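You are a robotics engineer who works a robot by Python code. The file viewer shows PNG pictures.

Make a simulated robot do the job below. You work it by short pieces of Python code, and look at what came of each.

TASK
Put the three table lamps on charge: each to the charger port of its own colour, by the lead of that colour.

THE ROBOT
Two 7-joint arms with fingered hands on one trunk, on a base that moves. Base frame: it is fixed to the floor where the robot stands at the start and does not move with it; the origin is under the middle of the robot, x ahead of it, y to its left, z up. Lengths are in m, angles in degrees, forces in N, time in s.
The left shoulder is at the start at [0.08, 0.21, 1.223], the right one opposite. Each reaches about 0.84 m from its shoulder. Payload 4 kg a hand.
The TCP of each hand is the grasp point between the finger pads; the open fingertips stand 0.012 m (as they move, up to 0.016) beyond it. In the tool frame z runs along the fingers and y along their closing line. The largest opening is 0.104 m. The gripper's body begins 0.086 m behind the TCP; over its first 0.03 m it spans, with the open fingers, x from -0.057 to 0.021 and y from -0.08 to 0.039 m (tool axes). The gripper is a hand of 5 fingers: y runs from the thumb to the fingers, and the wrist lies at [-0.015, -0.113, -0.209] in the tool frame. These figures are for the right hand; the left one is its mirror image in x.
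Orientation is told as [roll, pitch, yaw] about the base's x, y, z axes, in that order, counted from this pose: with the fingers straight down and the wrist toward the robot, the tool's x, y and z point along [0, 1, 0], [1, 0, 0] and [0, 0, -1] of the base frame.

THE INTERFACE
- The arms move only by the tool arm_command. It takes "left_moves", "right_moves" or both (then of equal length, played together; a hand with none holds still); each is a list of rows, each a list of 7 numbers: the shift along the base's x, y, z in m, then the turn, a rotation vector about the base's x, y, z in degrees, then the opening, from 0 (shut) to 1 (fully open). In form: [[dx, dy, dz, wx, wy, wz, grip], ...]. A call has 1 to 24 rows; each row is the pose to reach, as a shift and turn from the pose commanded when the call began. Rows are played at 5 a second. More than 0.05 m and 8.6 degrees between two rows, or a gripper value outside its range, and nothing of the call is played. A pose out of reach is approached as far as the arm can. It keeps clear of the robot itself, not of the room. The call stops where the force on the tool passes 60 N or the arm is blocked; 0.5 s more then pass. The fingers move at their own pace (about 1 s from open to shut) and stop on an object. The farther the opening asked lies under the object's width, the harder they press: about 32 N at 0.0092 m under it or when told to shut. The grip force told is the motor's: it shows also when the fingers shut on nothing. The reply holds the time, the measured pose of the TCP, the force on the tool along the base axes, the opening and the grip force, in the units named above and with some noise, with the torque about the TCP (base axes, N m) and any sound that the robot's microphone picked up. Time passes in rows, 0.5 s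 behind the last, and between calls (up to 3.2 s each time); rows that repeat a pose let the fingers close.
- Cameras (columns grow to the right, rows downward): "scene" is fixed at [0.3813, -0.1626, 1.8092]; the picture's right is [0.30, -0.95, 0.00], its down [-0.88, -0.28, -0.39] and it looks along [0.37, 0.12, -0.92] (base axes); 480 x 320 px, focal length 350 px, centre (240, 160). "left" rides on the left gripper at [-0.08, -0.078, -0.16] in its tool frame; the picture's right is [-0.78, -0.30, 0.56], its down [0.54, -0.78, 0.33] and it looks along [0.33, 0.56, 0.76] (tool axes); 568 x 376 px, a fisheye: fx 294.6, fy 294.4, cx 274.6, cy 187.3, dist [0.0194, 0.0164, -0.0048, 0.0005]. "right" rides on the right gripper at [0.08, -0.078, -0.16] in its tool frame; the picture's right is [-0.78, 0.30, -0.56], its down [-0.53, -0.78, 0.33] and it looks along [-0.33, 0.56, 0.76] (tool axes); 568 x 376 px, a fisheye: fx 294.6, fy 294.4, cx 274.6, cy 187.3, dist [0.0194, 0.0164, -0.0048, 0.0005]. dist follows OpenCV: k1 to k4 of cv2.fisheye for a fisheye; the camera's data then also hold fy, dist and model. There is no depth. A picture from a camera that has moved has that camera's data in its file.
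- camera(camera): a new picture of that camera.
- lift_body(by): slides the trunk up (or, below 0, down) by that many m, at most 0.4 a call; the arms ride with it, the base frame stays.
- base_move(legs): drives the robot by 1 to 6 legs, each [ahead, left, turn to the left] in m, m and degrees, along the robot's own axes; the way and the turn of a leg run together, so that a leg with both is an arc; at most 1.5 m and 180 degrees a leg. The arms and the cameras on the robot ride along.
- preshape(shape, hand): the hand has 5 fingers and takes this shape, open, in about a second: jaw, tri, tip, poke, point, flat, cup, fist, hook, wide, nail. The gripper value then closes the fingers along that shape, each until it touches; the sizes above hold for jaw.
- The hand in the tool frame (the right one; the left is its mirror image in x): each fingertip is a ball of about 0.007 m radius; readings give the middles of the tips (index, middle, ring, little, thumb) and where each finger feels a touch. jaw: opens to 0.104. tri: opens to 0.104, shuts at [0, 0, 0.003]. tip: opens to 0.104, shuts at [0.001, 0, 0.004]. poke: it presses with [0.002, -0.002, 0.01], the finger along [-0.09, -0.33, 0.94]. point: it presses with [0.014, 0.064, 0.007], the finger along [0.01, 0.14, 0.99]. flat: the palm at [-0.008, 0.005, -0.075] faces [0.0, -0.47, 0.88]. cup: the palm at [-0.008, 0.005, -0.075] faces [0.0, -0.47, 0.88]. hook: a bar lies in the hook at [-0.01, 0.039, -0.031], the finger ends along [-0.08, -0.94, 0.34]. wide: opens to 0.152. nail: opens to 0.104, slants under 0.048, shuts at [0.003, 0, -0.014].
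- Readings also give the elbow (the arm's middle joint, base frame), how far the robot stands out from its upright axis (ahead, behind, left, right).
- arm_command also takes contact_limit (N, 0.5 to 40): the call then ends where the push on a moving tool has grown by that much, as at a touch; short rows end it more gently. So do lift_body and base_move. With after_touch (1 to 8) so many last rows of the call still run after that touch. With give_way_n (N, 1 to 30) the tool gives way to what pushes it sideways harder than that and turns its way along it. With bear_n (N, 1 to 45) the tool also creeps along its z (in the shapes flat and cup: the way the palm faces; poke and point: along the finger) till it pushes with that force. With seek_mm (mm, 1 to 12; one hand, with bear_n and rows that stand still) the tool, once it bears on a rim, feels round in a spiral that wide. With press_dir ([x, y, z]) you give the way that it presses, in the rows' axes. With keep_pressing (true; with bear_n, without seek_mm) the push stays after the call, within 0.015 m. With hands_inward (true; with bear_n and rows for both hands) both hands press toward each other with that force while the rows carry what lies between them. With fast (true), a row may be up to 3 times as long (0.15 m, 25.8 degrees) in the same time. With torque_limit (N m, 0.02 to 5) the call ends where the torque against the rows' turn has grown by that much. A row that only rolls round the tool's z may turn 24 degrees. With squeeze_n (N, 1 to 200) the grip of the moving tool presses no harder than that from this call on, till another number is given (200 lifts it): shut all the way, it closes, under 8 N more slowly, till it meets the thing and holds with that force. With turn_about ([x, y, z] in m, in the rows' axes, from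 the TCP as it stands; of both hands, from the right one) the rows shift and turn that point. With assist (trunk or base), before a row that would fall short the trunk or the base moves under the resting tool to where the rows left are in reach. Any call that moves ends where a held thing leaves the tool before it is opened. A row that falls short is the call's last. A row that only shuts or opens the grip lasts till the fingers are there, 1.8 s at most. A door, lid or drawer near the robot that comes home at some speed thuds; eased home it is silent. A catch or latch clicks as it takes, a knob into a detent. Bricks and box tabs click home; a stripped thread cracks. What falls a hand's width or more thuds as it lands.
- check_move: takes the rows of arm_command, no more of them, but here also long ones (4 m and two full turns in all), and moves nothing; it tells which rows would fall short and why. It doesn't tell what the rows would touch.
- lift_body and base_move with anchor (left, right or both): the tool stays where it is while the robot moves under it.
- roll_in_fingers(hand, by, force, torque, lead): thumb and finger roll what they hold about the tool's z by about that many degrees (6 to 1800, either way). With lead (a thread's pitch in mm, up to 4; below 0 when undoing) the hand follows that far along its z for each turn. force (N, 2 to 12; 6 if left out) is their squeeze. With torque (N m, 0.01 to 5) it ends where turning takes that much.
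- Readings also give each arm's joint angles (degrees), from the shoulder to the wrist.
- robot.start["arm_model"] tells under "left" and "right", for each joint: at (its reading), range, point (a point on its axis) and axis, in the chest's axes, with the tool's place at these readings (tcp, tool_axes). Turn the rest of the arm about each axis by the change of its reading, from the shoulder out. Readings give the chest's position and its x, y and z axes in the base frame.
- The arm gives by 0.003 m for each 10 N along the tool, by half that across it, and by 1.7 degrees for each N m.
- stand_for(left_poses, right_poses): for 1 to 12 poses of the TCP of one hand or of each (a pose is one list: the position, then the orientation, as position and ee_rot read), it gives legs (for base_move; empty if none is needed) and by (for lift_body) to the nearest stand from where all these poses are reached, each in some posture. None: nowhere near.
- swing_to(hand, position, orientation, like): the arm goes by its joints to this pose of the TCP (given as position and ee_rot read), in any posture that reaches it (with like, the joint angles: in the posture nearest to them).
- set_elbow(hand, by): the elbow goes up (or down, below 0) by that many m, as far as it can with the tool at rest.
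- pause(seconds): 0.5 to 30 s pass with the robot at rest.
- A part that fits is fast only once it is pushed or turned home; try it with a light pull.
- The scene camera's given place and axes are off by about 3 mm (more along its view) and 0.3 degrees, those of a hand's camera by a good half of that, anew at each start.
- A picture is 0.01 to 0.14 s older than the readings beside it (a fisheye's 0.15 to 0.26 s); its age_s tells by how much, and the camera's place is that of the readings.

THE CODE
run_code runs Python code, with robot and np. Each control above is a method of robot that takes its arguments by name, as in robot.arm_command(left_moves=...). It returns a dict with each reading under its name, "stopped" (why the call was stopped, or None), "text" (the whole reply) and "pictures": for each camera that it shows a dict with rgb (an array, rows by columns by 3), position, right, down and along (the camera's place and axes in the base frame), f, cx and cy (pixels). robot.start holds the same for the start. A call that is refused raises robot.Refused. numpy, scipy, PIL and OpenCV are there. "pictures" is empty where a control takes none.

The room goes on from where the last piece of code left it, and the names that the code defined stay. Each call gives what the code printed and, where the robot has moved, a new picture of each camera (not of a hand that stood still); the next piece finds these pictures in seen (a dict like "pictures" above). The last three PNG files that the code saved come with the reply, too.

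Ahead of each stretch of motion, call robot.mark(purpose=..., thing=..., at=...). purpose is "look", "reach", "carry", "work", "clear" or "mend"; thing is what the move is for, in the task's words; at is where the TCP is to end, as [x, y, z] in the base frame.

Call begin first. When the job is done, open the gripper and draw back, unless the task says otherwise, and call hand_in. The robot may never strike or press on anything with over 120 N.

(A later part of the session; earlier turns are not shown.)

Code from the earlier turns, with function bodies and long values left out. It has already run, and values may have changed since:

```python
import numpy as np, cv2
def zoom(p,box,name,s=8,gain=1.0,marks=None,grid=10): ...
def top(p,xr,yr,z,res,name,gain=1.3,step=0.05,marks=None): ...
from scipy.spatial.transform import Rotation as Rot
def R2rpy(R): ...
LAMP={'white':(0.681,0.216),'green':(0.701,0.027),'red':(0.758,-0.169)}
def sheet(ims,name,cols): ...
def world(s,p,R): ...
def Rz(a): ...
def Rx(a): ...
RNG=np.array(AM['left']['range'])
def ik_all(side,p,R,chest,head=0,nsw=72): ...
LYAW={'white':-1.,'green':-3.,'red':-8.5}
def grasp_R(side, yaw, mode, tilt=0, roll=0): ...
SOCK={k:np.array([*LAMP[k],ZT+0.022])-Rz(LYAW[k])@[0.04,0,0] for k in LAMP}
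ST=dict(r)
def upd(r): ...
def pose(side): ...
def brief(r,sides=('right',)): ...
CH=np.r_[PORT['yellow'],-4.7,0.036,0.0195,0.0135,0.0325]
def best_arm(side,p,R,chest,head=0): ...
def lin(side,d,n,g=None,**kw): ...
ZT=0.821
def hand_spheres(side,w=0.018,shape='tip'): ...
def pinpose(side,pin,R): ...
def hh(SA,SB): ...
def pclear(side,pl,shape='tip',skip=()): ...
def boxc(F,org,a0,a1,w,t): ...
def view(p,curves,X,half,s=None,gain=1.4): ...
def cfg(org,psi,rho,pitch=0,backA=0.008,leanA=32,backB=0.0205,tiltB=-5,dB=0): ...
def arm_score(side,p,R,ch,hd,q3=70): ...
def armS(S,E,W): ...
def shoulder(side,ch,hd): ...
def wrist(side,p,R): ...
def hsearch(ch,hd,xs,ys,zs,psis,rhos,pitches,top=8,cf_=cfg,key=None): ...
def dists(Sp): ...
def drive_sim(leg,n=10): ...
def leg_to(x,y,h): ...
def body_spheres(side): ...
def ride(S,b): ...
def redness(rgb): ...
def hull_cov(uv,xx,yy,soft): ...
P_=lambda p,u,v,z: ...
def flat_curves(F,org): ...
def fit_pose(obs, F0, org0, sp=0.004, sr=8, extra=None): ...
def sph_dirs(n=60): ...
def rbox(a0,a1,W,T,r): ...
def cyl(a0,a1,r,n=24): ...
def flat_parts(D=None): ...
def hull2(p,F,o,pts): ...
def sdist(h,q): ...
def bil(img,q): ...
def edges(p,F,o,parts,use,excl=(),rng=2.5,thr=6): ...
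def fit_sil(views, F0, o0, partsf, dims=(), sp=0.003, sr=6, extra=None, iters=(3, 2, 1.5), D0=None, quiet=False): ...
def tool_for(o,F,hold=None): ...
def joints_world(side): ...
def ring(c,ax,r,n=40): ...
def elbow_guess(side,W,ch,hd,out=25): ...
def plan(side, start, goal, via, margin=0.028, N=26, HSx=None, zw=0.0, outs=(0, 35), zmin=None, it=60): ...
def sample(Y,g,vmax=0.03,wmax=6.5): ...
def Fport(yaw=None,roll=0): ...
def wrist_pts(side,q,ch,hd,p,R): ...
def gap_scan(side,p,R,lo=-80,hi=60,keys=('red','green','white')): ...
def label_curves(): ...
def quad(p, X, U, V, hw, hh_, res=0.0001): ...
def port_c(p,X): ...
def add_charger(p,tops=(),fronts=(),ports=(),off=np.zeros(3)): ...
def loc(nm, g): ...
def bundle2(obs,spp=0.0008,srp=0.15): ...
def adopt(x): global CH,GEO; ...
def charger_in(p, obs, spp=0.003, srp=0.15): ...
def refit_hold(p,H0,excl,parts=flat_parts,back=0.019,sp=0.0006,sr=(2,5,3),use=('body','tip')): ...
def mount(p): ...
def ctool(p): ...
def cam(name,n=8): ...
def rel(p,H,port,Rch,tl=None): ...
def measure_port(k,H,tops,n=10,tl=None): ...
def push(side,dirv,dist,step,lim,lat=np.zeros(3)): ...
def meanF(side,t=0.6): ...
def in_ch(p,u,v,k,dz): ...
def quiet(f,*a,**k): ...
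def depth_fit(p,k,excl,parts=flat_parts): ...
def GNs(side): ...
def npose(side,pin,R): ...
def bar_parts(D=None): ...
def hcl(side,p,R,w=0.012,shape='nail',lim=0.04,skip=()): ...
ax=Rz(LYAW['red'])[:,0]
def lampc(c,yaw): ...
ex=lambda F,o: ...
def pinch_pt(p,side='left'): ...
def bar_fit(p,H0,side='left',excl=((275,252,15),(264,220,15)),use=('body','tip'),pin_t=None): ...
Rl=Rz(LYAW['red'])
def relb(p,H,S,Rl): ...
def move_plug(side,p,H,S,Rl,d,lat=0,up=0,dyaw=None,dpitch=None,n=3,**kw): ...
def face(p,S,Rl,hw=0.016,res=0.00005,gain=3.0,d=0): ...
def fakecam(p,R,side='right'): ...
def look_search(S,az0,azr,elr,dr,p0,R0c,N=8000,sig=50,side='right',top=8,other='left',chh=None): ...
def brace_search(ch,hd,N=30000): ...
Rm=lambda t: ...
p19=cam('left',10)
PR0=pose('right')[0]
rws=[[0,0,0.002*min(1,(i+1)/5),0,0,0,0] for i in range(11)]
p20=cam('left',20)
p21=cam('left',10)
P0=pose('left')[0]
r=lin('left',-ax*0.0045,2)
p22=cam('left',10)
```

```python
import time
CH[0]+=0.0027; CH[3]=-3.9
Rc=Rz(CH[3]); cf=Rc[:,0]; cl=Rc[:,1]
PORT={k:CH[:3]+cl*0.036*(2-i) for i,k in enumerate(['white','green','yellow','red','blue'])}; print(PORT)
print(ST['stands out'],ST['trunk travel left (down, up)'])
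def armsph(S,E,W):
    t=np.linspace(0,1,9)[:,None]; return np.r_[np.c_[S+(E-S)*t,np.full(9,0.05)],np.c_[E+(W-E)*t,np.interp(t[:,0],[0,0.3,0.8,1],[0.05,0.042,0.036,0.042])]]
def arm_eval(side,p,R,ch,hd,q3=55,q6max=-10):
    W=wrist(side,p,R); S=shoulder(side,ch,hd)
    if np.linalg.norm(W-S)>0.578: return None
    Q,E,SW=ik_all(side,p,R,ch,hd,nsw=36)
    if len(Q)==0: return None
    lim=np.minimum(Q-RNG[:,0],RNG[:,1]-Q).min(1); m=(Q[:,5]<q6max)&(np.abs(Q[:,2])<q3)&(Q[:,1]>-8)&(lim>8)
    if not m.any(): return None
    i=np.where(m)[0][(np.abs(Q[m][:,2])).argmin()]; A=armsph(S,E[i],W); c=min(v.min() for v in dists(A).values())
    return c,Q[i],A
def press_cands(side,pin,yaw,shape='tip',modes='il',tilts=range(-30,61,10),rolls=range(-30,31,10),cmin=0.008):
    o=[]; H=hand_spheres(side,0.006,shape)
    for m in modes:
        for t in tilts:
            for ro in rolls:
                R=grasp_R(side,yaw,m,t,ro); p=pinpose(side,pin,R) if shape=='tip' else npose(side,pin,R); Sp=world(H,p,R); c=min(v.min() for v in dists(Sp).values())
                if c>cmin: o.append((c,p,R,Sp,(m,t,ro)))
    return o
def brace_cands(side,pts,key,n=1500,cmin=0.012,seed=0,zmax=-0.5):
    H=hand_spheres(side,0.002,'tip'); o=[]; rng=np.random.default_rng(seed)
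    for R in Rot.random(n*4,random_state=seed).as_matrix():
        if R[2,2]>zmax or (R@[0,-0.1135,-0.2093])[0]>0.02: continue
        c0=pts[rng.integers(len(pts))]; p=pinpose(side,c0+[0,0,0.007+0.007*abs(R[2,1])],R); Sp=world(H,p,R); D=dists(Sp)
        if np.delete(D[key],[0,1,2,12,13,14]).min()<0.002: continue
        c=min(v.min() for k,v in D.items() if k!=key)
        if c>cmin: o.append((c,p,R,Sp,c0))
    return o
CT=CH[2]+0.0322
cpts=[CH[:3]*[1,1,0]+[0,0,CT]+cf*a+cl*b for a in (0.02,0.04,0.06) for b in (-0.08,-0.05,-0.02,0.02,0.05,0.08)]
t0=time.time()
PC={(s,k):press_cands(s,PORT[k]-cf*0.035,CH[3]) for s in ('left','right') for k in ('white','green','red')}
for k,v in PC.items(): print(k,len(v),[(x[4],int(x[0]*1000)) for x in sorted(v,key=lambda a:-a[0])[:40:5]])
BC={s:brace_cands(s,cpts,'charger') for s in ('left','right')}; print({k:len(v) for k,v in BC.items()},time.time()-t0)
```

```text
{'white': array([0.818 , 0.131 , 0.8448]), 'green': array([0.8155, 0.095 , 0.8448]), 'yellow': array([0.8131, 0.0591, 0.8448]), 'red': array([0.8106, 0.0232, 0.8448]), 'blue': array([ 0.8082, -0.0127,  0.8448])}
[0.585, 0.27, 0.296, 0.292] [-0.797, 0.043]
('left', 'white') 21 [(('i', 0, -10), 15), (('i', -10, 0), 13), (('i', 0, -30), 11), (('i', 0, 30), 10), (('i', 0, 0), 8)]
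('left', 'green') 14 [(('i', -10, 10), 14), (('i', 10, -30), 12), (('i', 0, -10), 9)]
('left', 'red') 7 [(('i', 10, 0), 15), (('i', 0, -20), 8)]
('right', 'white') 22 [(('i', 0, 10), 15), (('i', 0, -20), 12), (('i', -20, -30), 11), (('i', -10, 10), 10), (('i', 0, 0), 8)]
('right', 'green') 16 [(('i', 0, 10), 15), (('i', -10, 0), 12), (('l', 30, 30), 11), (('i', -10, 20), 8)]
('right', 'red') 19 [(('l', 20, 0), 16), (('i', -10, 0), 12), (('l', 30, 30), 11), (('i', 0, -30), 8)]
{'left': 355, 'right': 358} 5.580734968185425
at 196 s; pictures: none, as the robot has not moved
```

```python
def base_ok2(bx,by,hd):
    return np.hypot(bx-0.53,by+0.36)>0.325 and np.hypot(bx-0.596,by-0.40)>0.325 and by<0.11 and bx<=0.37
def feas(side,C,ch,hd,cmin=0.008,nmax=12):
    o=[]
    for c in C:
        a=arm_eval(side,c[1],c[2],ch,hd)
        if a and a[0]>cmin: o.append((min(a[0],c[0]),c,a))
    o.sort(key=lambda x:-x[0]); return o[:nmax]
def pair(A,B):
    best=None
    for a in A:
        SA=np.r_[a[1][3],a[2][2][4:]]
        for b in B:
            d=hh(SA,np.r_[b[1][3],b[2][2][4:]])[0]; s=min(a[0],b[0],d)
            if best is None or s>best[0]: best=(s,a,b,d)
    return best
t0=time.time(); RES=[]
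stands=[(bx,by,hd_,h) for bx in (0.22,0.28,0.34) for by in (-0.2,-0.12,-0.04,0.04,0.1) for hd_ in (-30,-15,0,15,30) for h in (0.17,0.235) if base_ok2(bx,by,hd_)]
print(len(stands))
def scan_ports(sts):
  for bx,by,hd_,h in sts:
    ch_=np.array([bx+0.002,by,1.223+h])
    for ps_,bs_ in (('left','right'),('right','left')):
        A={k:feas(ps_,PC[ps_,k],ch_,hd_,nmax=4) for k in ('white','green','red')}
        if not any(A.values()): continue
        B=feas(bs_,BC[bs_],ch_,hd_,nmax=30)
        if not B: RES.append(((bx,by,hd_,h),ps_,{k:None for k in A},{k:len(v) for k,v in A.items()})); continue
        RES.append(((bx,by,hd_,h),ps_,{k:pair(v,B) if v else None for k,v in A.items()},{k:len(v) for k,v in A.items()}))
scan_ports(stands); print(time.time()-t0)
for st,ps_,d,n in RES:
    sc={k:(int(v[0]*1000) if v else None) for k,v in d.items()}
    if sum(1 for v in sc.values() if v is not None and v>4)>=1: print(st,ps_,sc,{k:v[1][1][4] for k,v in d.items() if v})
```

```text
one, 'green': 11, 'red': 12} {'green': ('l', 20, 20), 'red': ('l', 20, 0)}
(0.28, 0.04, 30, 0.17) right {'white': 4, 'green': 11, 'red': 12} {'white': ('l', 30, 30), 'green': ('l', 20, 20), 'red': ('l', 20, 0)}
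(0.28, 0.1, -30, 0.17) left {'white': 13, 'green': 12, 'red': None} {'white': ('i', -10, -10), 'green': ('i', 10, -30)}
(0.28, 0.1, -30, 0.17) right {'white': None, 'green': None, 'red': 14} {'red': ('l', 40, 10)}
(0.28, 0.1, -15, 0.17) left {'white': 13, 'green': 12, 'red': None} {'white': ('i', -10, -10), 'green': ('i', 0, -20)}
(0.28, 0.1, -15, 0.17) right {'white': None, 'green': 11, 'red': 16} {'green': ('l', 20, 20), 'red': ('l', 20, 0)}
(0.28, 0.1, -15, 0.235) left {'white': 15, 'green': 13, 'red': None} {'white': ('i', 0, -10), 'green': ('i', 0, -20)}
(0.28, 0.1, 0, 0.17) left {'white': 13, 'green': 13, 'red': None} {'white': ('i', 0, -20), 'green': ('i', 0, -20)}
(0.28, 0.1, 0, 0.17) right {'white': 11, 'green': 11, 'red': 16} {'white': ('l', 30, 30), 'green': ('l', 20, 20), 'red': ('l', 20, 0)}
(0.28, 0.1, 0, 0.235) left {'white': 12, 'green': 12, 'red': None} {'white': ('i', 10, -20), 'green': ('i', 10, -30)}
(0.28, 0.1, 0, 0.235) right {'white': None, 'green': None, 'red': 16} {'red': ('l', 20, 0)}
(0.28, 0.1, 15, 0.17) left {'white': 12, 'green': 12, 'red': None} {'white': ('i', 10, -20), 'green': ('i', 10, -30)}
(0.28, 0.1, 15, 0.17) right {'white': 11, 'green': 11, 'red': 16} {'white': ('l', 30, 30), 'green': ('l', 20, 20), 'red': ('l', 20, 0)}
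(0.34, -0.04, -30, 0.17) left {'white': 11, 'green': 11, 'red': None} {'white': ('i', 0, -30), 'green': ('i', 0, -30)}
(0.34, -0.04, -30, 0.17) right {'white': None, 'green': None, 'red': 16} {'red': ('l', 20, 0)}
(0.34, -0.04, -15, 0.17) left {'white': 13, 'green': 12, 'red': None} {'white': ('i', 0, -20), 'green': ('l', 20, 20)}
(0.34, -0.04, -15, 0.17) right {'white': None, 'green': 11, 'red': 16} {'green': ('l', 20, 20), 'red': ('l', 20, 0)}
(0.34, -0.04, -15, 0.235) left {'white': 13, 'green': 12, 'red': -4} {'white': ('i', 0, -20), 'green': ('l', 20, 20), 'red': ('i', 10, 0)}
(0.34, -0.04, -15, 0.235) right {'white': None, 'green': None, 'red': 16} {'red': ('l', 20, 0)}
(0.34, -0.04, 0, 0.17) left {'white': 13, 'green': 12, 'red': None} {'white': ('i', 0, -20), 'green': ('l', 20, 20)}
(0.34, -0.04, 0, 0.17) right {'white': 11, 'green': 11, 'red': 16} {'white': ('l', 30, 30), 'green': ('l', 20, 20), 'red': ('l', 20, 0)}
(0.34, -0.04, 0, 0.235) left {'white': 13, 'green': 12, 'red': 6} {'white': ('i', 0, -20), 'green': ('l', 20, 20), 'red': ('i', 10, 0)}
(0.34, -0.04, 0, 0.235) right {'white': None, 'green': 11, 'red': 16} {'green': ('l', 20, 20), 'red': ('l', 20, 0)}
(0.34, -0.04, 15, 0.17) left {'white': 13, 'green': 12, 'red': 10} {'white': ('i', 0, -20), 'green': ('i', 10, -30), 'red': ('i', 10, 0)}
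(0.34, -0.04, 15, 0.17) right {'white': 11, 'green': 11, 'red': 11} {'white': ('l', 30, 30), 'green': ('l', 20, 20), 'red': ('i', 0, 30)}
(0.34, -0.04, 15, 0.235) left {'white': 13, 'green': 12, 'red': None} {'white': ('i', 0, -20), 'green': ('l', 20, 20)}
(0.34, -0.04, 15, 0.235) right {'white': 11, 'green': 11, 'red': 16} {'white': ('l', 20, 30), 'green': ('l', 20, 20), 'red': ('l', 20, 0)}
(0.34, -0.04, 30, 0.17) left {'white': 13, 'green': 12, 'red': None} {'white': ('i', 0, -20), 'green': ('l', 20, 20)}
(0.34, -0.04, 30, 0.17) right {'white': 11, 'green': 11, 'red': 11} {'white': ('l', 30, 30), 'green': ('l', 20, 20), 'red': ('i', 0, 30)}
(0.34, -0.04, 30, 0.235) left {'white': 12, 'green': 12, 'red': None} {'white': ('i', 10, -20), 'green': ('l', 20, 20)}
(0.34, -0.04, 30, 0.235) right {'white': 11, 'green': 11, 'red': 16} {'white': ('l', 20, 30), 'green': ('l', 20, 20), 'red': ('l', 20, 0)}
(0.34, 0.04, -30, 0.17) left {'white': 13, 'green': 11, 'red': None} {'white': ('i', 0, -20), 'green': ('i', 0, -30)}
(0.34, 0.04, -30, 0.17) right {'white': None, 'green': 11, 'red': 16} {'green': ('l', 20, 20), 'red': ('l', 20, 0)}
(0.34, 0.04, -30, 0.235) left {'white': 13, 'green': 12, 'red': None} {'white': ('i', -10, -10), 'green': ('i', 10, -30)}
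(0.34, 0.04, -15, 0.17) left {'white': 13, 'green': 11, 'red': None} {'white': ('i', -10, -20), 'green': ('i', 0, -30)}
(0.34, 0.04, -15, 0.17) right {'white': 11, 'green': 11, 'red': 16} {'white': ('l', 30, 30), 'green': ('l', 20, 20), 'red': ('l', 20, 0)}
(0.34, 0.04, -15, 0.235) left {'white': 13, 'green': 13, 'red': None} {'white': ('i', -10, -10), 'green': ('i', 0, -20)}
(0.34, 0.04, -15, 0.235) right {'white': None, 'green': None, 'red': 16} {'red': ('l', 20, 0)}
(0.34, 0.04, 0, 0.17) left {'white': 13, 'green': 12, 'red': None} {'white': ('i', -10, -10), 'green': ('i', 10, -30)}
(0.34, 0.04, 0, 0.17) right {'white': 11, 'green': 11, 'red': 16} {'white': ('l', 30, 30), 'green': ('l', 20, 20), 'red': ('l', 20, 0)}
(0.34, 0.04, 0, 0.235) left {'white': 13, 'green': 13, 'red': None} {'white': ('i', -10, -10), 'green': ('i', 0, -20)}
(0.34, 0.04, 0, 0.235) right {'white': None, 'green': 11, 'red': 16} {'green': ('l', 20, 20), 'red': ('l', 20, 0)}
(0.34, 0.04, 15, 0.17) left {'white': 13, 'green': 12, 'red': None} {'white': ('i', 0, -20), 'green': ('i', 10, -30)}
(0.34, 0.04, 15, 0.17) right {'white': 11, 'green': 11, 'red': 16} {'white': ('l', 30, 30), 'green': ('l', 20, 20), 'red': ('l', 20, 0)}
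(0.34, 0.04, 15, 0.235) left {'white': 13, 'green': 12, 'red': None} {'white': ('i', 0, -20), 'green': ('i', 10, -30)}
(0.34, 0.04, 15, 0.235) right {'white': 11, 'green': 11, 'red': 16} {'white': ('l', 20, 30), 'green': ('l', 20, 20), 'red': ('l', 20, 0)}
(0.34, 0.04, 30, 0.17) left {'white': 12, 'green': 12, 'red': None} {'white': ('i', 10, -20), 'green': ('i', 10, -30)}
(0.34, 0.04, 30, 0.17) right {'white': 9, 'green': None, 'red': None} {'white': ('l', 10, 30)}
(0.34, 0.04, 30, 0.235) right {'white': -2, 'green': 11, 'red': 11} {'white': ('l', 20, 30), 'green': ('l', 20, 20), 'red': ('l', 30, 30)}
(0.34, 0.1, -30, 0.17) left {'white': 12, 'green': 12, 'red': None} {'white': ('i', 10, -20), 'green': ('i', 0, -20)}
(0.34, 0.1, -30, 0.17) right {'white': None, 'green': 11, 'red': 16} {'green': ('l', 20, 20), 'red': ('l', 20, 0)}
(0.34, 0.1, -30, 0.235) left {'white': 15, 'green': 13, 'red': -9} {'white': ('i', 0, -10), 'green': ('i', 0, -20), 'red': ('i', -10, -20)}
(0.34, 0.1, -30, 0.235) right {'white': None, 'green': None, 'red': 16} {'red': ('l', 20, 0)}
(0.34, 0.1, -15, 0.17) left {'white': 11, 'green': 9, 'red': None} {'white': ('l', 30, -30), 'green': ('i', 10, -30)}
(0.34, 0.1, -15, 0.17) right {'white': 11, 'green': 11, 'red': 16} {'white': ('l', 30, 30), 'green': ('l', 20, 20), 'red': ('l', 20, 0)}
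(0.34, 0.1, -15, 0.235) left {'white': 15, 'green': 13, 'red': -9} {'white': ('i', 0, -10), 'green': ('i', 0, -20), 'red': ('i', -10, -20)}
(0.34, 0.1, -15, 0.235) right {'white': None, 'green': None, 'red': 16} {'red': ('l', 20, 0)}
(0.34, 0.1, 0, 0.17) left {'white': 13, 'green': 13, 'red': None} {'white': ('i', -10, -10), 'green': ('i', 0, -20)}
(0.34, 0.1, 0, 0.17) right {'white': 14, 'green': 11, 'red': 16} {'white': ('i', 0, 10), 'green': ('l', 20, 20), 'red': ('l', 20, 0)}
(0.34, 0.1, 0, 0.235) left {'white': 15, 'green': 13, 'red': None} {'white': ('i', 0, -10), 'green': ('i', 0, -20)}
(0.34, 0.1, 0, 0.235) right {'white': 11, 'green': 11, 'red': 16} {'white': ('l', 30, 30), 'green': ('l', 20, 20), 'red': ('l', 20, 0)}
(0.34, 0.1, 15, 0.17) left {'white': 13, 'green': 13, 'red': None} {'white': ('i', 0, -20), 'green': ('i', 0, -20)}
(0.34, 0.1, 15, 0.17) right {'white': 11, 'green': 11, 'red': 16} {'white': ('l', 30, 30), 'green': ('l', 20, 20), 'red': ('l', 20, 0)}
(0.34, 0.1, 15, 0.235) left {'white': 12, 'green': 12, 'red': None} {'white': ('i', 10, -20), 'green': ('i', 10, -30)}
(0.34, 0.1, 15, 0.235) right {'white': 11, 'green': 11, 'red': 16} {'white': ('l', 30, 30), 'green': ('l', 20, 20), 'red': ('l', 20, 0)}
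(0.34, 0.1, 30, 0.17) left {'white': 12, 'green': 12, 'red': None} {'white': ('i', 10, -20), 'green': ('i', 10, -30)}
at 196 s; pictures: none, as the robot has not moved
```

```python
SOCK['green']=np.r_[LAMP['green'],0.8438]-Rz(LYAW['green'])[:,0]*0.04; SOCK['white'][2]=0.8438
def lpts(k): return [np.r_[LAMP[k],ZT+0.043]+Rz(LYAW[k])@[a,b,0] for a,b in ((-0.025,-0.028),(0,-0.028),(0.025,-0.028),(-0.025,0.028),(0,0.028),(0.025,0.028),(0.028,0))]
t0=time.time()
for k in ('white','green'):
    for s in ('left','right'):
        PC[s,'L'+k]=press_cands(s,SOCK[k]-Rz(LYAW[k])[:,0]*0.022,LYAW[k],'nail',tilts=range(-10,41,10),rolls=range(-30,31,15),cmin=0.005)
        BC[s,k]=brace_cands(s,lpts(k),k+'_base',n=1500,cmin=0.01)
        print(k,s,[(x[4],int(x[0]*1000)) for x in PC[s,'L'+k]],len(BC[s,k]))
ps=cam('scene',10); top(ps,(0.72,0.99),(0.08,0.42),0.826,0.0003,'t.png')
```

```text
white left [(('i', 0, 0), 8), (('i', 10, 0), 12), (('i', 20, 0), 14), (('i', 20, 30), 6), (('i', 30, -30), 6), (('i', 30, -15), 13), (('i', 30, 0), 14), (('i', 30, 15), 10), (('i', 30, 30), 5), (('i', 40, -15), 7), (('i', 40, 0), 12), (('i', 40, 15), 11), (('l', 20, -15), 5), (('l', 20, 0), 5), (('l', 30, -15), 9), (('l', 30, 0), 10), (('l', 40, -15), 12), (('l', 40, 0), 13), (('l', 40, 15), 10)] 81
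white right [(('i', -10, -15), 7), (('i', 0, -15), 10), (('i', 0, 0), 8), (('i', 10, -15), 12), (('i', 10, 0), 12), (('i', 20, -15), 12), (('i', 20, 0), 14), (('i', 30, -15), 12), (('i', 30, 0), 14), (('i', 30, 15), 13), (('i', 30, 30), 6), (('i', 40, -15), 11), (('i', 40, 0), 12), (('i', 40, 15), 7), (('l', 20, 0), 5), (('l', 20, 15), 5), (('l', 30, 0), 10), (('l', 30, 15), 9), (('l', 30, 30), 5), (('l', 40, -15), 10), (('l', 40, 0), 13), (('l', 40, 15), 12), (('l', 40, 30), 5)] 82
green left [(('i', -10, 15), 7), (('i', -10, 30), 6), (('i', 0, 0), 8), (('i', 0, 15), 10), (('i', 0, 30), 6), (('i', 10, 0), 12), (('i', 10, 15), 12), (('i', 10, 30), 6), (('i', 20, 0), 14), (('i', 20, 15), 12), (('i', 20, 30), 6), (('i', 30, -30), 6), (('i', 30, -15), 13), (('i', 30, 0), 14), (('i', 30, 15), 12), (('i', 30, 30), 5), (('i', 40, -15), 7), (('i', 40, 0), 12), (('i', 40, 15), 11), (('l', 20, -15), 5), (('l', 20, 0), 5), (('l', 30, -30), 5), (('l', 30, -15), 9), (('l', 30, 0), 10), (('l', 40, -30), 5), (('l', 40, -15), 12), (('l', 40, 0), 13), (('l', 40, 15), 10)] 111
green right [(('i', 0, 0), 6), (('i', 10, 0), 12), (('i', 20, 0), 14), (('i', 30, -30), 5), (('i', 30, 0), 14), (('i', 30, 15), 13), (('i', 30, 30), 6), (('i', 40, -15), 11), (('i', 40, 0), 12), (('i', 40, 15), 7), (('l', 20, 0), 5), (('l', 20, 15), 5), (('l', 30, 0), 10), (('l', 30, 15), 9), (('l', 30, 30), 5), (('l', 40, -15), 10), (('l', 40, 0), 13), (('l', 40, 15), 12), (('l', 40, 30), 5)] 117
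at 196 s; pictures: t.png
```

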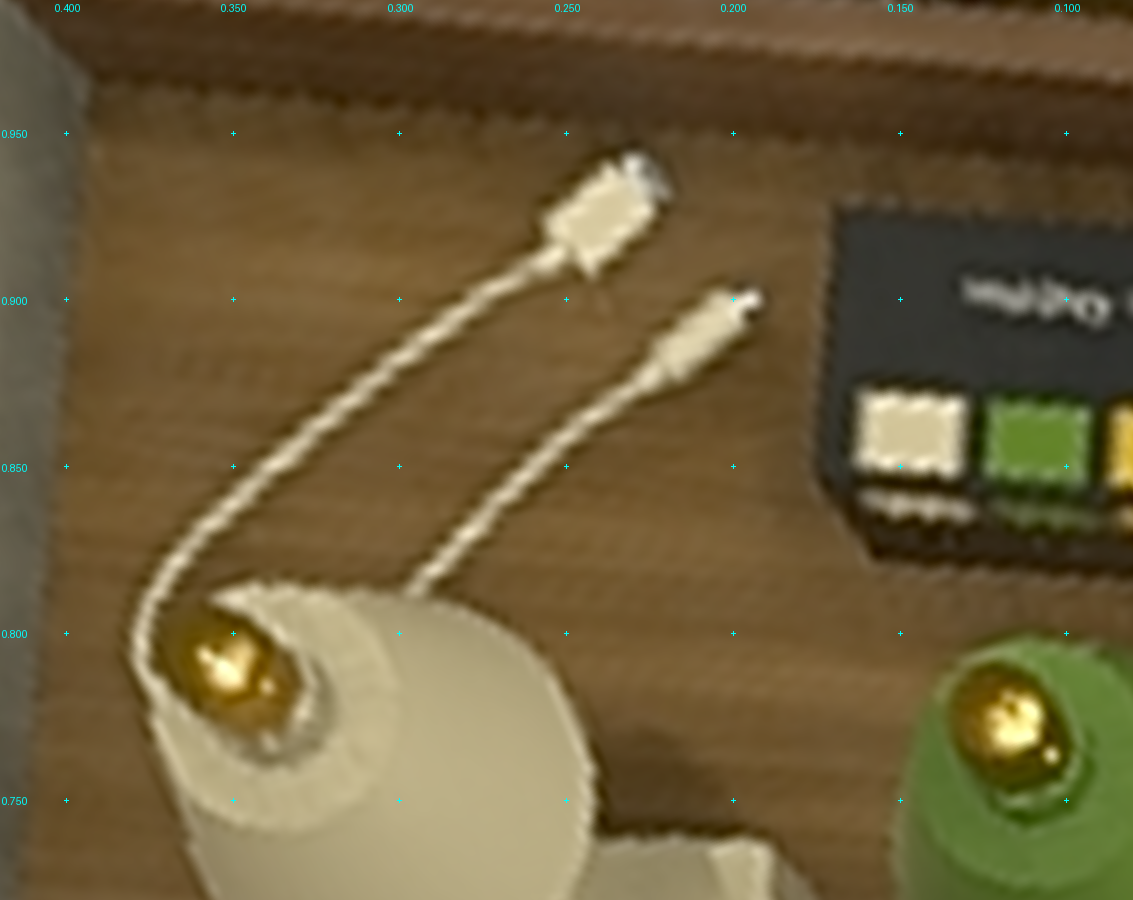

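```python
def scan_lamp(k,sts):
  out=[]
  for bx,by,hd_,h in sts:
    ch_=np.array([bx+0.002,by,1.223+h])
    for ps_,bs_ in (('left','right'),('right','left')):
        B=None
        for m in 'il':
            A=feas(ps_,[c for c in PC[ps_,'L'+k] if c[4][0]==m],ch_,hd_,nmax=8)
            if not A: continue
            if B is None: B=feas(bs_,BC[bs_,k],ch_,hd_,nmax=40)
            if not B: continue
            v=pair(A,B); out.append(((bx,by,hd_,h),ps_,m,v))
  return out
t0=time.time()
OW=scan_lamp('white',[(bx,by,hd_,h) for bx in (0.2,0.28,0.34) for by in (0.0,0.09) for hd_ in (-15,0,15,30) for h in (0.17,0.235)]); print(time.time()-t0)
for st,ps_,m,v in OW:
    if v[0]>0.004: print(st,ps_,v[1][1][4],int(v[0]*1000),'hh',int(v[3]*1000),'brace',v[2][1][4].round(3)[:2],R2rpy(v[2][1][2]).round())
```

```text
0.653 0.245] [-47.  40.  77.]
(0.2, 0.09, 15, 0.17) left ('l', 40, 0) 13 hh 14 brace [0.702 0.188] [ 45.  10. -36.]
(0.2, 0.09, 15, 0.17) right ('i', 40, 15) 7 hh 18 brace [0.653 0.245] [-27.  46.  52.]
(0.2, 0.09, 15, 0.17) right ('l', 40, 0) 13 hh 35 brace [0.703 0.244] [  5.  49. 101.]
(0.2, 0.09, 15, 0.235) left ('i', 30, -15) 11 hh 11 brace [0.652 0.189] [ 39. -28.  24.]
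(0.2, 0.09, 15, 0.235) left ('l', 40, 0) 13 hh 14 brace [0.702 0.188] [ 45.  10. -36.]
(0.2, 0.09, 15, 0.235) right ('l', 40, -15) 10 hh 14 brace [0.703 0.244] [-25. -16.  -6.]
(0.2, 0.09, 30, 0.17) left ('i', 20, 0) 14 hh 18 brace [0.653 0.245] [-15.  54.  82.]
(0.2, 0.09, 30, 0.17) left ('l', 40, 15) 10 hh 19 brace [0.653 0.245] [-27.  46.  52.]
(0.2, 0.09, 30, 0.17) right ('i', 40, 15) 7 hh 25 brace [0.653 0.245] [-27.  46.  52.]
(0.2, 0.09, 30, 0.17) right ('l', 40, -15) 10 hh 38 brace [0.703 0.244] [-38.  33.  41.]
(0.2, 0.09, 30, 0.235) left ('i', 30, -15) 11 hh 11 brace [0.652 0.189] [ 39. -28.  24.]
(0.2, 0.09, 30, 0.235) left ('l', 40, 0) 13 hh 14 brace [0.702 0.188] [ 45.  10. -36.]
(0.2, 0.09, 30, 0.235) right ('i', 30, 15) 13 hh 24 brace [0.653 0.245] [-27.  46.  52.]
(0.2, 0.09, 30, 0.235) right ('l', 40, 15) 12 hh 13 brace [0.653 0.245] [-15.  54.  82.]
(0.28, 0.0, -15, 0.17) left ('l', 30, -15) 9 hh 10 brace [0.652 0.189] [ 43. -30.  15.]
(0.28, 0.0, -15, 0.17) right ('l', 40, 0) 13 hh 21 brace [0.703 0.244] [-25. -16.  -6.]
(0.28, 0.0, -15, 0.235) left ('l', 20, -15) 5 hh 9 brace [0.677 0.189] [ 35.   7. -29.]
(0.28, 0.0, 0, 0.17) left ('i', 30, 30) 5 hh 10 brace [0.702 0.188] [ 45.  10. -36.]
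(0.28, 0.0, 0, 0.17) left ('l', 30, -15) 9 hh 19 brace [0.702 0.188] [ 45.  10. -36.]
(0.28, 0.0, 0, 0.17) right ('l', 40, 0) 13 hh 21 brace [0.703 0.244] [-25. -16.  -6.]
(0.28, 0.0, 0, 0.235) left ('l', 30, 0) 7 hh 7 brace [0.702 0.188] [ 45.  10. -36.]
(0.28, 0.0, 0, 0.235) right ('l', 40, 0) 13 hh 35 brace [0.703 0.244] [  5.  49. 101.]
(0.28, 0.0, 15, 0.17) left ('i', 30, 0) 13 hh 15 brace [0.677 0.189] [  5. -58.  38.]
(0.28, 0.0, 15, 0.17) left ('l', 40, 0) 13 hh 14 brace [0.702 0.188] [ 45.  10. -36.]
(0.28, 0.0, 15, 0.17) right ('i', 30, 30) 6 hh 9 brace [0.652 0.189] [ 43. -30.  15.]
(0.28, 0.0, 15, 0.17) right ('l', 40, 0) 13 hh 21 brace [0.703 0.244] [-25. -16.  -6.]
(0.28, 0.0, 15, 0.235) left ('i', 30, -15) 4 hh 4 brace [0.652 0.189] [ 43. -30.  15.]
(0.28, 0.0, 15, 0.235) left ('l', 40, 15) 10 hh 12 brace [0.702 0.188] [ 45.  10. -36.]
(0.28, 0.0, 15, 0.235) right ('l', 40, 0) 13 hh 21 brace [0.703 0.244] [-25. -16.  -6.]
(0.28, 0.0, 30, 0.17) left ('i', 30, 0) 13 hh 15 brace [0.677 0.189] [  5. -58.  38.]
(0.28, 0.0, 30, 0.17) left ('l', 40, 0) 13 hh 14 brace [0.702 0.188] [ 45.  10. -36.]
(0.28, 0.0, 30, 0.17) right ('i', 30, 15) 13 hh 14 brace [0.702 0.188] [ 47. -38. -13.]
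(0.28, 0.0, 30, 0.17) right ('l', 40, 0) 13 hh 21 brace [0.703 0.244] [-25. -16.  -6.]
(0.28, 0.0, 30, 0.235) left ('i', 30, 15) 8 hh 8 brace [0.653 0.245] [-37.  19.  56.]
(0.28, 0.0, 30, 0.235) left ('l', 30, -15) 9 hh 10 brace [0.652 0.189] [ 43. -30.  15.]
(0.28, 0.0, 30, 0.235) right ('i', 30, 30) 6 hh 24 brace [0.653 0.245] [-27.  46.  52.]
(0.28, 0.0, 30, 0.235) right ('l', 40, 0) 13 hh 21 brace [0.703 0.244] [-25. -16.  -6.]
(0.28, 0.09, -15, 0.17) right ('l', 40, 0) 13 hh 35 brace [0.703 0.244] [  5.  49. 101.]
(0.28, 0.09, -15, 0.235) right ('l', 40, 15) 12 hh 44 brace [0.703 0.244] [  5.  49. 101.]
(0.28, 0.09, 0, 0.17) left ('i', 30, 15) 8 hh 8 brace [0.653 0.245] [-37.  19.  56.]
(0.28, 0.09, 0, 0.17) right ('l', 40, -15) 10 hh 26 brace [0.703 0.244] [  5.  49. 101.]
(0.28, 0.09, 0, 0.235) left ('l', 30, -15) 9 hh 10 brace [0.652 0.189] [ 43. -30.  15.]
(0.28, 0.09, 0, 0.235) right ('i', 30, 30) 6 hh 24 brace [0.653 0.245] [-27.  46.  52.]
(0.28, 0.09, 0, 0.235) right ('l', 40, 0) 13 hh 21 brace [0.703 0.244] [-25. -16.  -6.]
(0.28, 0.09, 15, 0.17) left ('i', 20, 0) 14 hh 21 brace [0.653 0.245] [-27.  46.  52.]
(0.28, 0.09, 15, 0.17) left ('l', 30, 0) 7 hh 7 brace [0.702 0.188] [ 45.  10. -36.]
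(0.28, 0.09, 15, 0.17) right ('i', 30, 15) 13 hh 14 brace [0.702 0.188] [ 47. -38. -13.]
(0.28, 0.09, 15, 0.17) right ('l', 40, -15) 10 hh 26 brace [0.703 0.244] [  5.  49. 101.]
(0.28, 0.09, 15, 0.235) left ('i', 30, -15) 11 hh 11 brace [0.652 0.189] [ 39. -28.  24.]
(0.28, 0.09, 15, 0.235) left ('l', 40, 0) 13 hh 14 brace [0.702 0.188] [ 45.  10. -36.]
(0.28, 0.09, 15, 0.235) right ('i', 30, 30) 6 hh 24 brace [0.653 0.245] [-27.  46.  52.]
(0.28, 0.09, 15, 0.235) right ('l', 40, 0) 13 hh 21 brace [0.703 0.244] [-25. -16.  -6.]
(0.28, 0.09, 30, 0.17) left ('i', 30, 0) 14 hh 28 brace [0.653 0.245] [-27.  46.  52.]
(0.28, 0.09, 30, 0.17) left ('l', 40, 15) 10 hh 19 brace [0.653 0.245] [-27.  46.  52.]
(0.28, 0.09, 30, 0.17) right ('i', 30, 0) 14 hh 20 brace [0.703 0.244] [  5.  49. 101.]
(0.28, 0.09, 30, 0.235) left ('i', 20, 0) 14 hh 21 brace [0.653 0.245] [-27.  46.  52.]
(0.28, 0.09, 30, 0.235) left ('l', 40, 0) 12 hh 12 brace [0.702 0.188] [ 47. -38. -13.]
(0.28, 0.09, 30, 0.235) right ('i', 30, 15) 13 hh 19 brace [0.653 0.245] [-27.  46.  52.]
(0.28, 0.09, 30, 0.235) right ('l', 40, -15) 10 hh 26 brace [0.703 0.244] [  5.  49. 101.]
(0.34, 0.0, -15, 0.17) right ('l', 40, 0) 13 hh 19 brace [0.703 0.244] [  5.  49. 101.]
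(0.34, 0.0, -15, 0.235) right ('l', 40, 0) 13 hh 35 brace [0.703 0.244] [  5.  49. 101.]
(0.34, 0.0, 0, 0.17) left ('l', 20, -15) 5 hh 5 brace [0.702 0.188] [ 36. -27. -17.]
(0.34, 0.0, 0, 0.17) right ('l', 40, 0) 13 hh 35 brace [0.703 0.244] [  5.  49. 101.]
(0.34, 0.0, 0, 0.235) left ('l', 20, -15) 5 hh 5 brace [0.652 0.189] [ 43. -30.  15.]
(0.34, 0.0, 0, 0.235) right ('l', 40, 0) 13 hh 21 brace [0.703 0.244] [-25. -16.  -6.]
(0.34, 0.0, 15, 0.17) left ('i', 20, 30) 6 hh 10 brace [0.653 0.245] [-47.  40.  77.]
(0.34, 0.0, 15, 0.17) left ('l', 30, -15) 9 hh 19 brace [0.702 0.188] [ 45.  10. -36.]
(0.34, 0.0, 15, 0.17) right ('i', 30, 30) 6 hh 13 brace [0.678 0.245] [ -8. -46. -23.]
(0.34, 0.0, 15, 0.17) right ('l', 40, 0) 13 hh 21 brace [0.703 0.244] [-25. -16.  -6.]
(0.34, 0.0, 15, 0.235) left ('l', 20, -15) 5 hh 5 brace [0.652 0.189] [ 43. -30.  15.]
(0.34, 0.0, 15, 0.235) right ('l', 40, 0) 13 hh 21 brace [0.703 0.244] [-25. -16.  -6.]
(0.34, 0.0, 30, 0.17) left ('i', 30, 15) 10 hh 10 brace [0.653 0.245] [-52.  35.  62.]
(0.34, 0.0, 30, 0.17) left ('l', 40, 0) 13 hh 14 brace [0.702 0.188] [ 45.  10. -36.]
(0.34, 0.0, 30, 0.17) right ('i', 30, 15) 13 hh 14 brace [0.702 0.188] [ 47. -38. -13.]
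(0.34, 0.0, 30, 0.17) right ('l', 40, 0) 13 hh 21 brace [0.703 0.244] [-25. -16.  -6.]
(0.34, 0.0, 30, 0.235) left ('i', 30, -15) 7 hh 7 brace [0.653 0.245] [-37.  19.  56.]
(0.34, 0.0, 30, 0.235) left ('l', 30, -15) 9 hh 16 brace [0.702 0.188] [ 56.  23. -51.]
(0.34, 0.0, 30, 0.235) right ('i', 30, 30) 6 hh 17 brace [0.653 0.245] [-27.  46.  52.]
(0.34, 0.0, 30, 0.235) right ('l', 40, 0) 13 hh 21 brace [0.703 0.244] [-25. -16.  -6.]
(0.34, 0.09, 0, 0.17) right ('i', 30, 15) 4 hh 4 brace [0.677 0.189] [  5. -58.  38.]
(0.34, 0.09, 0, 0.235) right ('l', 40, 15) 6 hh 6 brace [0.652 0.189] [ 23.  48. -91.]
(0.34, 0.09, 15, 0.17) left ('i', 30, 0) 14 hh 29 brace [0.653 0.245] [-27.  46.  52.]
(0.34, 0.09, 15, 0.17) right ('i', 30, 0) 14 hh 16 brace [0.702 0.188] [ 47. -38. -13.]
(0.34, 0.09, 15, 0.17) right ('l', 40, -15) 10 hh 26 brace [0.703 0.244] [  5.  49. 101.]
(0.34, 0.09, 15, 0.235) right ('i', 30, 15) 13 hh 14 brace [0.653 0.245] [-27.  46.  52.]
(0.34, 0.09, 15, 0.235) right ('l', 40, 0) 13 hh 35 brace [0.703 0.244] [  5.  49. 101.]
(0.34, 0.09, 30, 0.17) left ('i', 30, 0) 14 hh 26 brace [0.653 0.245] [-27.  46.  52.]
(0.34, 0.09, 30, 0.17) right ('i', 30, 0) 14 hh 16 brace [0.702 0.188] [ 47. -38. -13.]
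(0.34, 0.09, 30, 0.235) left ('i', 20, 0) 14 hh 21 brace [0.653 0.245] [-27.  46.  52.]
(0.34, 0.09, 30, 0.235) left ('l', 40, 0) 9 hh 58 brace [0.703 0.244] [  5.  49. 101.]
(0.34, 0.09, 30, 0.235) right ('i', 30, 15) 13 hh 17 brace [0.653 0.245] [-27.  46.  52.]
at 196 s; pictures: none, as the robot has not moved
```

```python
wb=np.array([0.8885,0.2105,ZT+0.006]); wby=-57; aw=Rz(wby)[:,0]
def arm_all(side,p,R,ch,hd,q3=75,q6max=-5):
    W=wrist(side,p,R); S=shoulder(side,ch,hd)
    if np.linalg.norm(W-S)>0.583: return None
    r=best_arm(side,p,R,ch,hd)
    if r is None: return None
    Q,E,c,lim=r; m=(Q[:,5]<q6max)&(np.abs(Q[:,2])<q3)&(Q[:,1]>-8)&(lim>5)
    if not m.any(): return None
    i0=np.where(m)[0][np.abs(Q[m][:,2]).argmin()]; i1=np.where(m)[0][c[m].argmax()]
    return int(c[i0]*1000),int(c[i1]*1000),Q[i0].round().astype(int).tolist(),Q[i1].round().astype(int).tolist()
for t in (-10,0,10,20):
    R=grasp_R('left',wby,'i',t); p=npose('left',wb-aw*0.004,R); print(t,hcl('left',p,R,0.022,skip=('table',)),wrist('left',p,R).round(3))
    R2=grasp_R('left',-1,'i',t); p2=npose('left',SOCK['white']-[0.02,0,0],R2); print('   ',hcl('left',p2,R2))
out=[]
for t in (0,10):
  R=grasp_R('left',wby,'i',t); p=npose('left',wb-aw*0.004,R); R2=grasp_R('left',-1,'i',t); p2=npose('left',SOCK['white']-[0.02,0,0],R2)
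  for bx in (0.28,0.32,0.36):
    for by in (-0.16,-0.1,-0.04,0.02,0.08):
      for hd_ in (-45,-30,-15,0,15):
        for h in (0.14,0.19,0.24):
          if not base_ok2(bx,by,hd_): continue
          ch_=np.array([bx+0.002,by,1.223+h]); a=arm_all('left',p,R,ch_,hd_)
          if a is None or a[1]<5: continue
          b=arm_all('left',p2,R2,ch_,hd_); out.append((a[0],t,(bx,by,hd_,h),a,b))
out.sort(key=lambda a:-a[0])
for o_ in out[:30]: print(o_[1:])
```

```text
-10 {'charger': 11, 'rail': 11} [0.801 0.138 1.022]
    {'white': 4, 'white_base': 2, 'green': -11, 'table': 15}
0 {'white': 25, 'charger': 18, 'rail': 13} [0.782 0.167 1.022]
    {'white': 14, 'white_base': 6, 'green': 10, 'table': 15}
10 {'white': -2, 'charger': 25, 'rail': 15} [0.764 0.195 1.016]
    {'white': 13, 'white_base': 10, 'green': 20, 'table': 14}
20 {'white': -24, 'charger': 31, 'rail': 17} [0.746 0.222 1.004]
    {'white': 22, 'white_base': 12, 'green': 27, 'table': 14}
(0, (0.28, -0.1, -30, 0.24), (19, 21, [51, 22, -2, 33, -22, -20, 32], [47, 22, 7, 33, -23, -20, 28]), None)
(0, (0.28, -0.04, -45, 0.24), (19, 19, [65, 14, 1, 43, -20, -22, 28], [65, 14, 1, 43, -20, -22, 28]), None)
(0, (0.32, -0.04, -45, 0.24), (18, 18, [75, 6, -8, 52, -15, -23, 23], [75, 6, -8, 52, -15, -23, 23]), None)
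(0, (0.32, -0.1, -30, 0.24), (16, 20, [49, 13, 6, 44, -16, -21, 21], [57, 13, -6, 44, -16, -22, 26]), None)
(0, (0.28, -0.1, -15, 0.24), (12, 27, [28, 30, -1, 21, -37, -20, 53], [12, 36, 71, 21, -76, -11, 32]), None)
(0, (0.28, -0.04, -45, 0.19), (12, 12, [70, 10, -5, 59, -14, -33, 23], [70, 10, -5, 59, -14, -33, 23]), None)
(0, (0.36, -0.04, -30, 0.24), (12, 15, [29, 2, 16, 56, -27, -25, 39], [-12, 3, 61, 56, -27, -24, 34]), None)
(0, (0.32, -0.1, -15, 0.24), (11, 22, [30, 20, -2, 36, -29, -23, 44], [10, 22, 41, 36, -37, -19, 26]), None)
(0, (0.28, -0.1, -30, 0.19), (10, 12, [48, 16, 4, 51, -15, -31, 21], [55, 16, -8, 51, -14, -32, 25]), None)
(0, (0.36, -0.04, -45, 0.24), (10, 10, [66, 0, 6, 58, -9, -22, 13], [66, 0, 6, 58, -9, -22, 13]), None)
(0, (0.36, 0.02, -45, 0.24), (8, 13, [43, -4, 13, 62, -29, -26, 44], [77, -4, -16, 62, -28, -24, 39]), None)
(0, (0.32, 0.02, -45, 0.24), (7, 18, [58, 3, -2, 55, -30, -26, 45], [-5, 8, 75, 55, -30, -23, 31]), None)
(0, (0.28, -0.1, -45, 0.24), (6, 21, [74, 20, 2, 36, -6, -19, 7], [91, 22, -33, 36, -4, -19, 25]), None)
(0, (0.28, -0.1, -15, 0.19), (6, 14, [27, 23, 2, 42, -24, -32, 36], [14, 24, 28, 42, -30, -30, 26]), None)
(0, (0.28, -0.04, -30, 0.24), (6, 23, [43, 18, -3, 38, -32, -25, 49], [16, 22, 50, 38, -41, -19, 29]), None)
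(0, (0.28, 0.02, -45, 0.24), (6, 20, [53, 11, 3, 47, -32, -26, 47], [16, 16, 62, 47, -36, -21, 27]), None)
(0, (0.32, -0.1, -15, 0.19), (6, 13, [28, 15, 1, 53, -21, -34, 32], [11, 16, 26, 53, -23, -32, 25]), None)
(0, (0.32, -0.04, -30, 0.24), (6, 20, [48, 9, -8, 48, -29, -26, 46], [7, 13, 50, 48, -31, -22, 28]), None)
(0, (0.32, -0.1, -30, 0.19), (4, 11, [53, 9, 0, 59, -11, -32, 17], [69, 9, -20, 59, -11, -33, 22]), None)
(0, (0.28, -0.1, -30, 0.14), (3, 5, [52, 14, -2, 64, -11, -42, 19], [63, 14, -16, 64, -10, -42, 23]), None)
(0, (0.32, -0.1, -15, 0.14), (3, 6, [24, 12, 7, 66, -17, -43, 26], [12, 13, 23, 66, -19, -42, 22]), None)
(0, (0.36, -0.04, -30, 0.19), (3, 8, [14, -2, 28, 70, -20, -35, 34], [83, -3, -37, 70, -20, -34, 29]), None)
(0, (0.32, -0.04, -30, 0.19), (2, 10, [45, 5, -3, 63, -21, -35, 35], [0, 8, 50, 63, -23, -34, 27]), None)
(0, (0.28, -0.04, -30, 0.19), (1, 12, [40, 13, 2, 55, -23, -35, 37], [13, 16, 40, 55, -27, -32, 26]), None)
(0, (0.36, -0.04, -30, 0.14), (1, 6, [44, -4, 0, 82, -16, -44, 27], [82, -5, -34, 82, -17, -43, 23]), None)
(0, (0.28, -0.1, 0, 0.19), (0, 25, [8, 36, -2, 24, -31, -29, 50], [-8, 43, 74, 24, -79, -19, 33]), (12, 12, [6, -6, -6, 77, -39, -75, 101], [6, -6, -6, 77, -39, -75, 101]))
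(0, (0.28, -0.04, -45, 0.14), (0, 6, [58, 7, 9, 71, -11, -42, 17], [80, 8, -17, 71, -10, -43, 21]), None)
(0, (0.28, -0.04, -15, 0.24), (0, 25, [20, 28, -3, 25, -42, -26, 65], [0, 35, 73, 25, -86, -15, 50]), None)
(0, (0.32, -0.1, -30, 0.14), (0, 6, [65, 7, -13, 72, -9, -42, 17], [85, 8, -38, 72, -8, -43, 21]), None)
(0, (0.36, -0.04, -45, 0.19), (0, 7, [54, -5, 16, 72, -7, -32, 13], [26, -6, 41, 72, -8, -32, 18]), None)
at 196 s; pictures: none, as the robot has not moved
```

```python
def arm_all2(side,p,R,ch,hd,q3=110,q6max=-5):
    W=wrist(side,p,R); S=shoulder(side,ch,hd)
    if np.linalg.norm(W-S)>0.583: return None
    r=best_arm(side,p,R,ch,hd)
    if r is None: return None
    Q,E,c,lim=r; m=(Q[:,5]<q6max)&(np.abs(Q[:,2])<q3)&(Q[:,1]>-8)&(lim>5)
    if not m.any(): return None
    i0=np.where(m)[0][np.abs(Q[m][:,2]).argmin()]; i1=np.where(m)[0][c[m].argmax()]
    return int(c[i0]*1000),int(c[i1]*1000),int(Q[i1,2]),E[i0].round(2).tolist(),E[i1].round(2).tolist()
Rf=grasp_R('left',-25,'i',0); pf=npose('left',[0.84,0.265,ZT+0.007],Rf)
Rp=grasp_R('left',CH[3],'i',-3); pp=npose('left',PORT['white']-cf*0.024+[0,0,0.002],Rp); pp2=pp-cf*0.015
print(hcl('left',pf,Rf,0.026),hcl('left',pp,Rp,0.016),hcl('left',pp2,Rp,0.016))
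out=[]
for bx in (0.26,0.3,0.33,0.36):
    for by in (-0.1,-0.05,0.0,0.05,0.1):
      for hd_ in (-60,-45,-30,-15,0):
        for h in (0.2,0.24):
          if not base_ok2(bx,by,hd_): continue
          ch_=np.array([bx+0.002,by,1.223+h]); a=arm_all2('left',pf,Rf,ch_,hd_); b=arm_all2('left',pp,Rp,ch_,hd_)
          if a and b: out.append((min(a[1],b[1])+0.3*min(a[0],b[0]),(bx,by,hd_,h),a,b))
out.sort(key=lambda a:-a[0])
for o_ in out[:14]: print(o_[1:])
R2=grasp_R('left',-1,'i',5); p2=npose('left',SOCK['white']-[0.02,0,0],R2); out=[]
for bx in (0.16,0.2,0.24,0.28,0.32):
    for by in (-0.1,-0.05,0.0,0.05,0.1):
      for hd_ in (-15,0,15,30):
        for h in (0.24,):
          ch_=np.array([bx+0.002,by,1.223+h]); a=arm_all2('left',p2,R2,ch_,hd_,q3=30)
          if a and a[0]>8: print((bx,by,hd_,h),a[0],a[3],end=' | ')
```

```text
{'white': 18, 'table': 0} {'white_base': 37, 'green': 20, 'charger': 9, 'table': 18} {'white_base': 26, 'green': 6, 'charger': 22, 'table': 18}
((0.26, -0.1, -60, 0.24), (0, 22, 101, [0.58, 0.01, 1.19], [0.68, -0.01, 1.24]), (-2, 31, 109, [0.51, -0.05, 1.16], [0.63, -0.17, 1.23]))
((0.3, -0.05, -60, 0.24), (-5, 22, 108, [0.56, 0.01, 1.17], [0.7, -0.04, 1.23]), (-9, 24, 109, [0.51, -0.02, 1.16], [0.57, -0.13, 1.19]))
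((0.26, -0.05, -60, 0.24), (8, 22, 107, [0.55, 0.03, 1.17], [0.68, -0.02, 1.24]), (-10, 31, 108, [0.51, -0.01, 1.16], [0.6, -0.14, 1.22]))
((0.3, -0.1, -45, 0.24), (4, 22, 103, [0.55, 0.03, 1.17], [0.68, -0.03, 1.22]), (-11, 28, 108, [0.5, -0.01, 1.16], [0.58, -0.14, 1.2]))
((0.26, -0.1, -45, 0.24), (14, 22, 109, [0.55, 0.04, 1.18], [0.67, -0.0, 1.24]), (-12, 31, 106, [0.51, -0.01, 1.17], [0.6, -0.13, 1.23]))
((0.26, 0.05, -30, 0.24), (-14, 22, 109, [0.52, 0.19, 1.17], [0.59, 0.07, 1.24]), (-14, 29, -107, [0.54, 0.14, 1.19], [0.65, 0.19, 1.26]))
((0.3, -0.1, -60, 0.24), (-15, 22, 93, [0.59, -0.01, 1.17], [0.7, -0.04, 1.22]), (1, 31, 107, [0.52, -0.07, 1.16], [0.61, -0.17, 1.2]))
((0.3, 0.0, -15, 0.24), (-13, 22, 105, [0.52, 0.18, 1.18], [0.59, 0.07, 1.24]), (-15, 28, -106, [0.54, 0.13, 1.19], [0.65, 0.19, 1.25]))
((0.33, 0.0, -15, 0.24), (-15, 22, 109, [0.51, 0.18, 1.17], [0.59, 0.05, 1.23]), (-15, 31, -106, [0.54, 0.14, 1.18], [0.67, 0.21, 1.25]))
((0.36, 0.0, -15, 0.24), (-16, 22, 106, [0.51, 0.18, 1.16], [0.57, 0.05, 1.21]), (-9, 31, -103, [0.54, 0.16, 1.17], [0.67, 0.23, 1.23]))
((0.26, -0.1, -60, 0.2), (-17, 22, 106, [0.56, -0.0, 1.14], [0.7, -0.05, 1.22]), (-9, 31, 108, [0.5, -0.06, 1.12], [0.62, -0.19, 1.19]))
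((0.36, 0.0, 0, 0.24), (-17, 22, 109, [0.52, 0.2, 1.17], [0.59, 0.08, 1.24]), (-9, 30, -107, [0.55, 0.15, 1.19], [0.66, 0.19, 1.26]))
((0.26, 0.1, -45, 0.24), (-18, 22, 106, [0.51, 0.19, 1.17], [0.58, 0.06, 1.22]), (-12, 31, -106, [0.54, 0.15, 1.18], [0.67, 0.21, 1.24]))
((0.33, -0.05, 0, 0.24), (-6, 22, 109, [0.52, 0.17, 1.19], [0.6, 0.08, 1.25]), (-18, 24, -108, [0.54, 0.11, 1.2], [0.63, 0.17, 1.26]))
(0.16, -0.1, -15, 0.24) 24 [0.31, 0.09, 1.16] | (0.16, -0.1, 0, 0.24) 24 [0.31, 0.11, 1.17] | (0.16, -0.05, -15, 0.24) 24 [0.31, 0.13, 1.16] | (0.16, -0.05, 0, 0.24) 24 [0.32, 0.15, 1.17] | (0.16, 0.0, -15, 0.24) 24 [0.32, 0.18, 1.16] | (0.16, 0.0, 0, 0.24) 24 [0.33, 0.18, 1.18] | (0.16, 0.05, -15, 0.24) 24 [0.34, 0.22, 1.17] | (0.16, 0.05, 0, 0.24) 24 [0.34, 0.21, 1.19] | (0.16, 0.1, -15, 0.24) 24 [0.35, 0.25, 1.17] | (0.2, -0.1, 0, 0.24) 24 [0.31, 0.11, 1.16] | (0.2, -0.1, 15, 0.24) 24 [0.32, 0.12, 1.18] | (0.2, -0.05, 0, 0.24) 24 [0.31, 0.16, 1.16] | (0.2, -0.05, 15, 0.24) 24 [0.32, 0.16, 1.18] | (0.2, 0.0, 0, 0.24) 24 [0.32, 0.19, 1.17] | (0.2, 0.0, 15, 0.24) 24 [0.33, 0.19, 1.19] | (0.2, 0.05, -15, 0.24) 24 [0.34, 0.23, 1.16] | (0.2, 0.05, 0, 0.24) 24 [0.34, 0.23, 1.17] | (0.2, 0.05, 15, 0.24) 24 [0.35, 0.21, 1.2] | (0.2, 0.1, -15, 0.24) 24 [0.36, 0.27, 1.16] | (0.2, 0.1, 0, 0.24) 24 [0.36, 0.25, 1.18] | (0.24, -0.1, -15, 0.24) 24 [0.31, 0.07, 1.17] | (0.24, -0.1, 0, 0.24) 24 [0.31, 0.11, 1.16] | (0.24, -0.1, 15, 0.24) 24 [0.31, 0.12, 1.17] | (0.24, -0.1, 30, 0.24) 24 [0.32, 0.12, 1.19] | (0.24, -0.05, -15, 0.24) 24 [0.31, 0.15, 1.17] | (0.24, -0.05, 0, 0.24) 24 [0.31, 0.16, 1.16] | (0.24, -0.05, 15, 0.24) 24 [0.32, 0.16, 1.17] | (0.24, -0.05, 30, 0.24) 24 [0.33, 0.15, 1.19] | (0.24, 0.0, -15, 0.24) 24 [0.33, 0.2, 1.17] | (0.24, 0.0, 0, 0.24) 24 [0.33, 0.21, 1.16] |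 (0.24, 0.0, 15, 0.24) 24 [0.33, 0.2, 1.17] | (0.24, 0.0, 30, 0.24) 24 [0.34, 0.18, 1.2] | (0.24, 0.05, -15, 0.24) 24 [0.35, 0.25, 1.16] | (0.24, 0.05, 0, 0.24) 24 [0.34, 0.24, 1.16] | (0.24, 0.05, 15, 0.24) 24 [0.35, 0.23, 1.18] | (0.24, 0.1, -15, 0.24) 24 [0.37, 0.28, 1.16] | (0.24, 0.1, 0, 0.24) 24 [0.37, 0.27, 1.17] | (0.24, 0.1, 15, 0.24) 24 [0.37, 0.25, 1.19] | (0.28, -0.1, 0, 0.24) 24 [0.31, 0.11, 1.17] | (0.28, -0.1, 15, 0.24) 24 [0.31, 0.12, 1.16] | (0.28, -0.1, 30, 0.24) 24 [0.31, 0.12, 1.17] | (0.28, -0.05, 0, 0.24) 24 [0.32, 0.16, 1.17] | (0.28, -0.05, 15, 0.24) 24 [0.32, 0.17, 1.16] | (0.28, -0.05, 30, 0.24) 24 [0.32, 0.15, 1.17] | (0.28, 0.0, 15, 0.24) 24 [0.33, 0.22, 1.16] | (0.28, 0.0, 30, 0.24) 24 [0.33, 0.19, 1.18] | (0.28, 0.05, -15, 0.24) 24 [0.37, 0.27, 1.17] | (0.28, 0.05, 0, 0.24) 24 [0.36, 0.26, 1.16] | (0.28, 0.05, 15, 0.24) 24 [0.35, 0.24, 1.17] | (0.28, 0.05, 30, 0.24) 24 [0.35, 0.22, 1.19] | (0.28, 0.1, 0, 0.24) 24 [0.38, 0.29, 1.16] | (0.28, 0.1, 15, 0.24) 24 [0.37, 0.27, 1.18] | (0.32, -0.1, 15, 0.24) 24 [0.31, 0.12, 1.16] | (0.32, -0.1, 30, 0.24) 24 [0.31, 0.12, 1.16] | (0.32, -0.05, 30, 0.24) 24 [0.31, 0.16, 1.16] | (0.32, 0.0, 0, 0.24) 24 [0.35, 0.24, 1.17] | (0.32, 0.0, 15, 0.24) 24 [0.34, 0.22, 1.16] | (0.32, 0.0, 30, 0.24) 24 [0.33, 0.2, 1.17] | (0.32, 0.05, 0, 0.24) 24 [0.37, 0.28, 1.16] | (0.32, 0.05, 15, 0.24) 24 [0.36, 0.26, 1.16] | (0.32, 0.05, 30, 0.24) 24 [0.35, 0.24, 1.17] | (0.32, 0.1, -15, 0.24) 24 [0.42, 0.33, 1.17] | (0.32, 0.1, 0, 0.24) 24 [0.4, 0.31, 1.16] | (0.32, 0.1, 15, 0.24) 24 [0.38, 0.29, 1.17] | (0.32, 0.1, 30, 0.24) 24 [0.37, 0.26, 1.18] |
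at 196 s; pictures: none, as the robot has not moved
```

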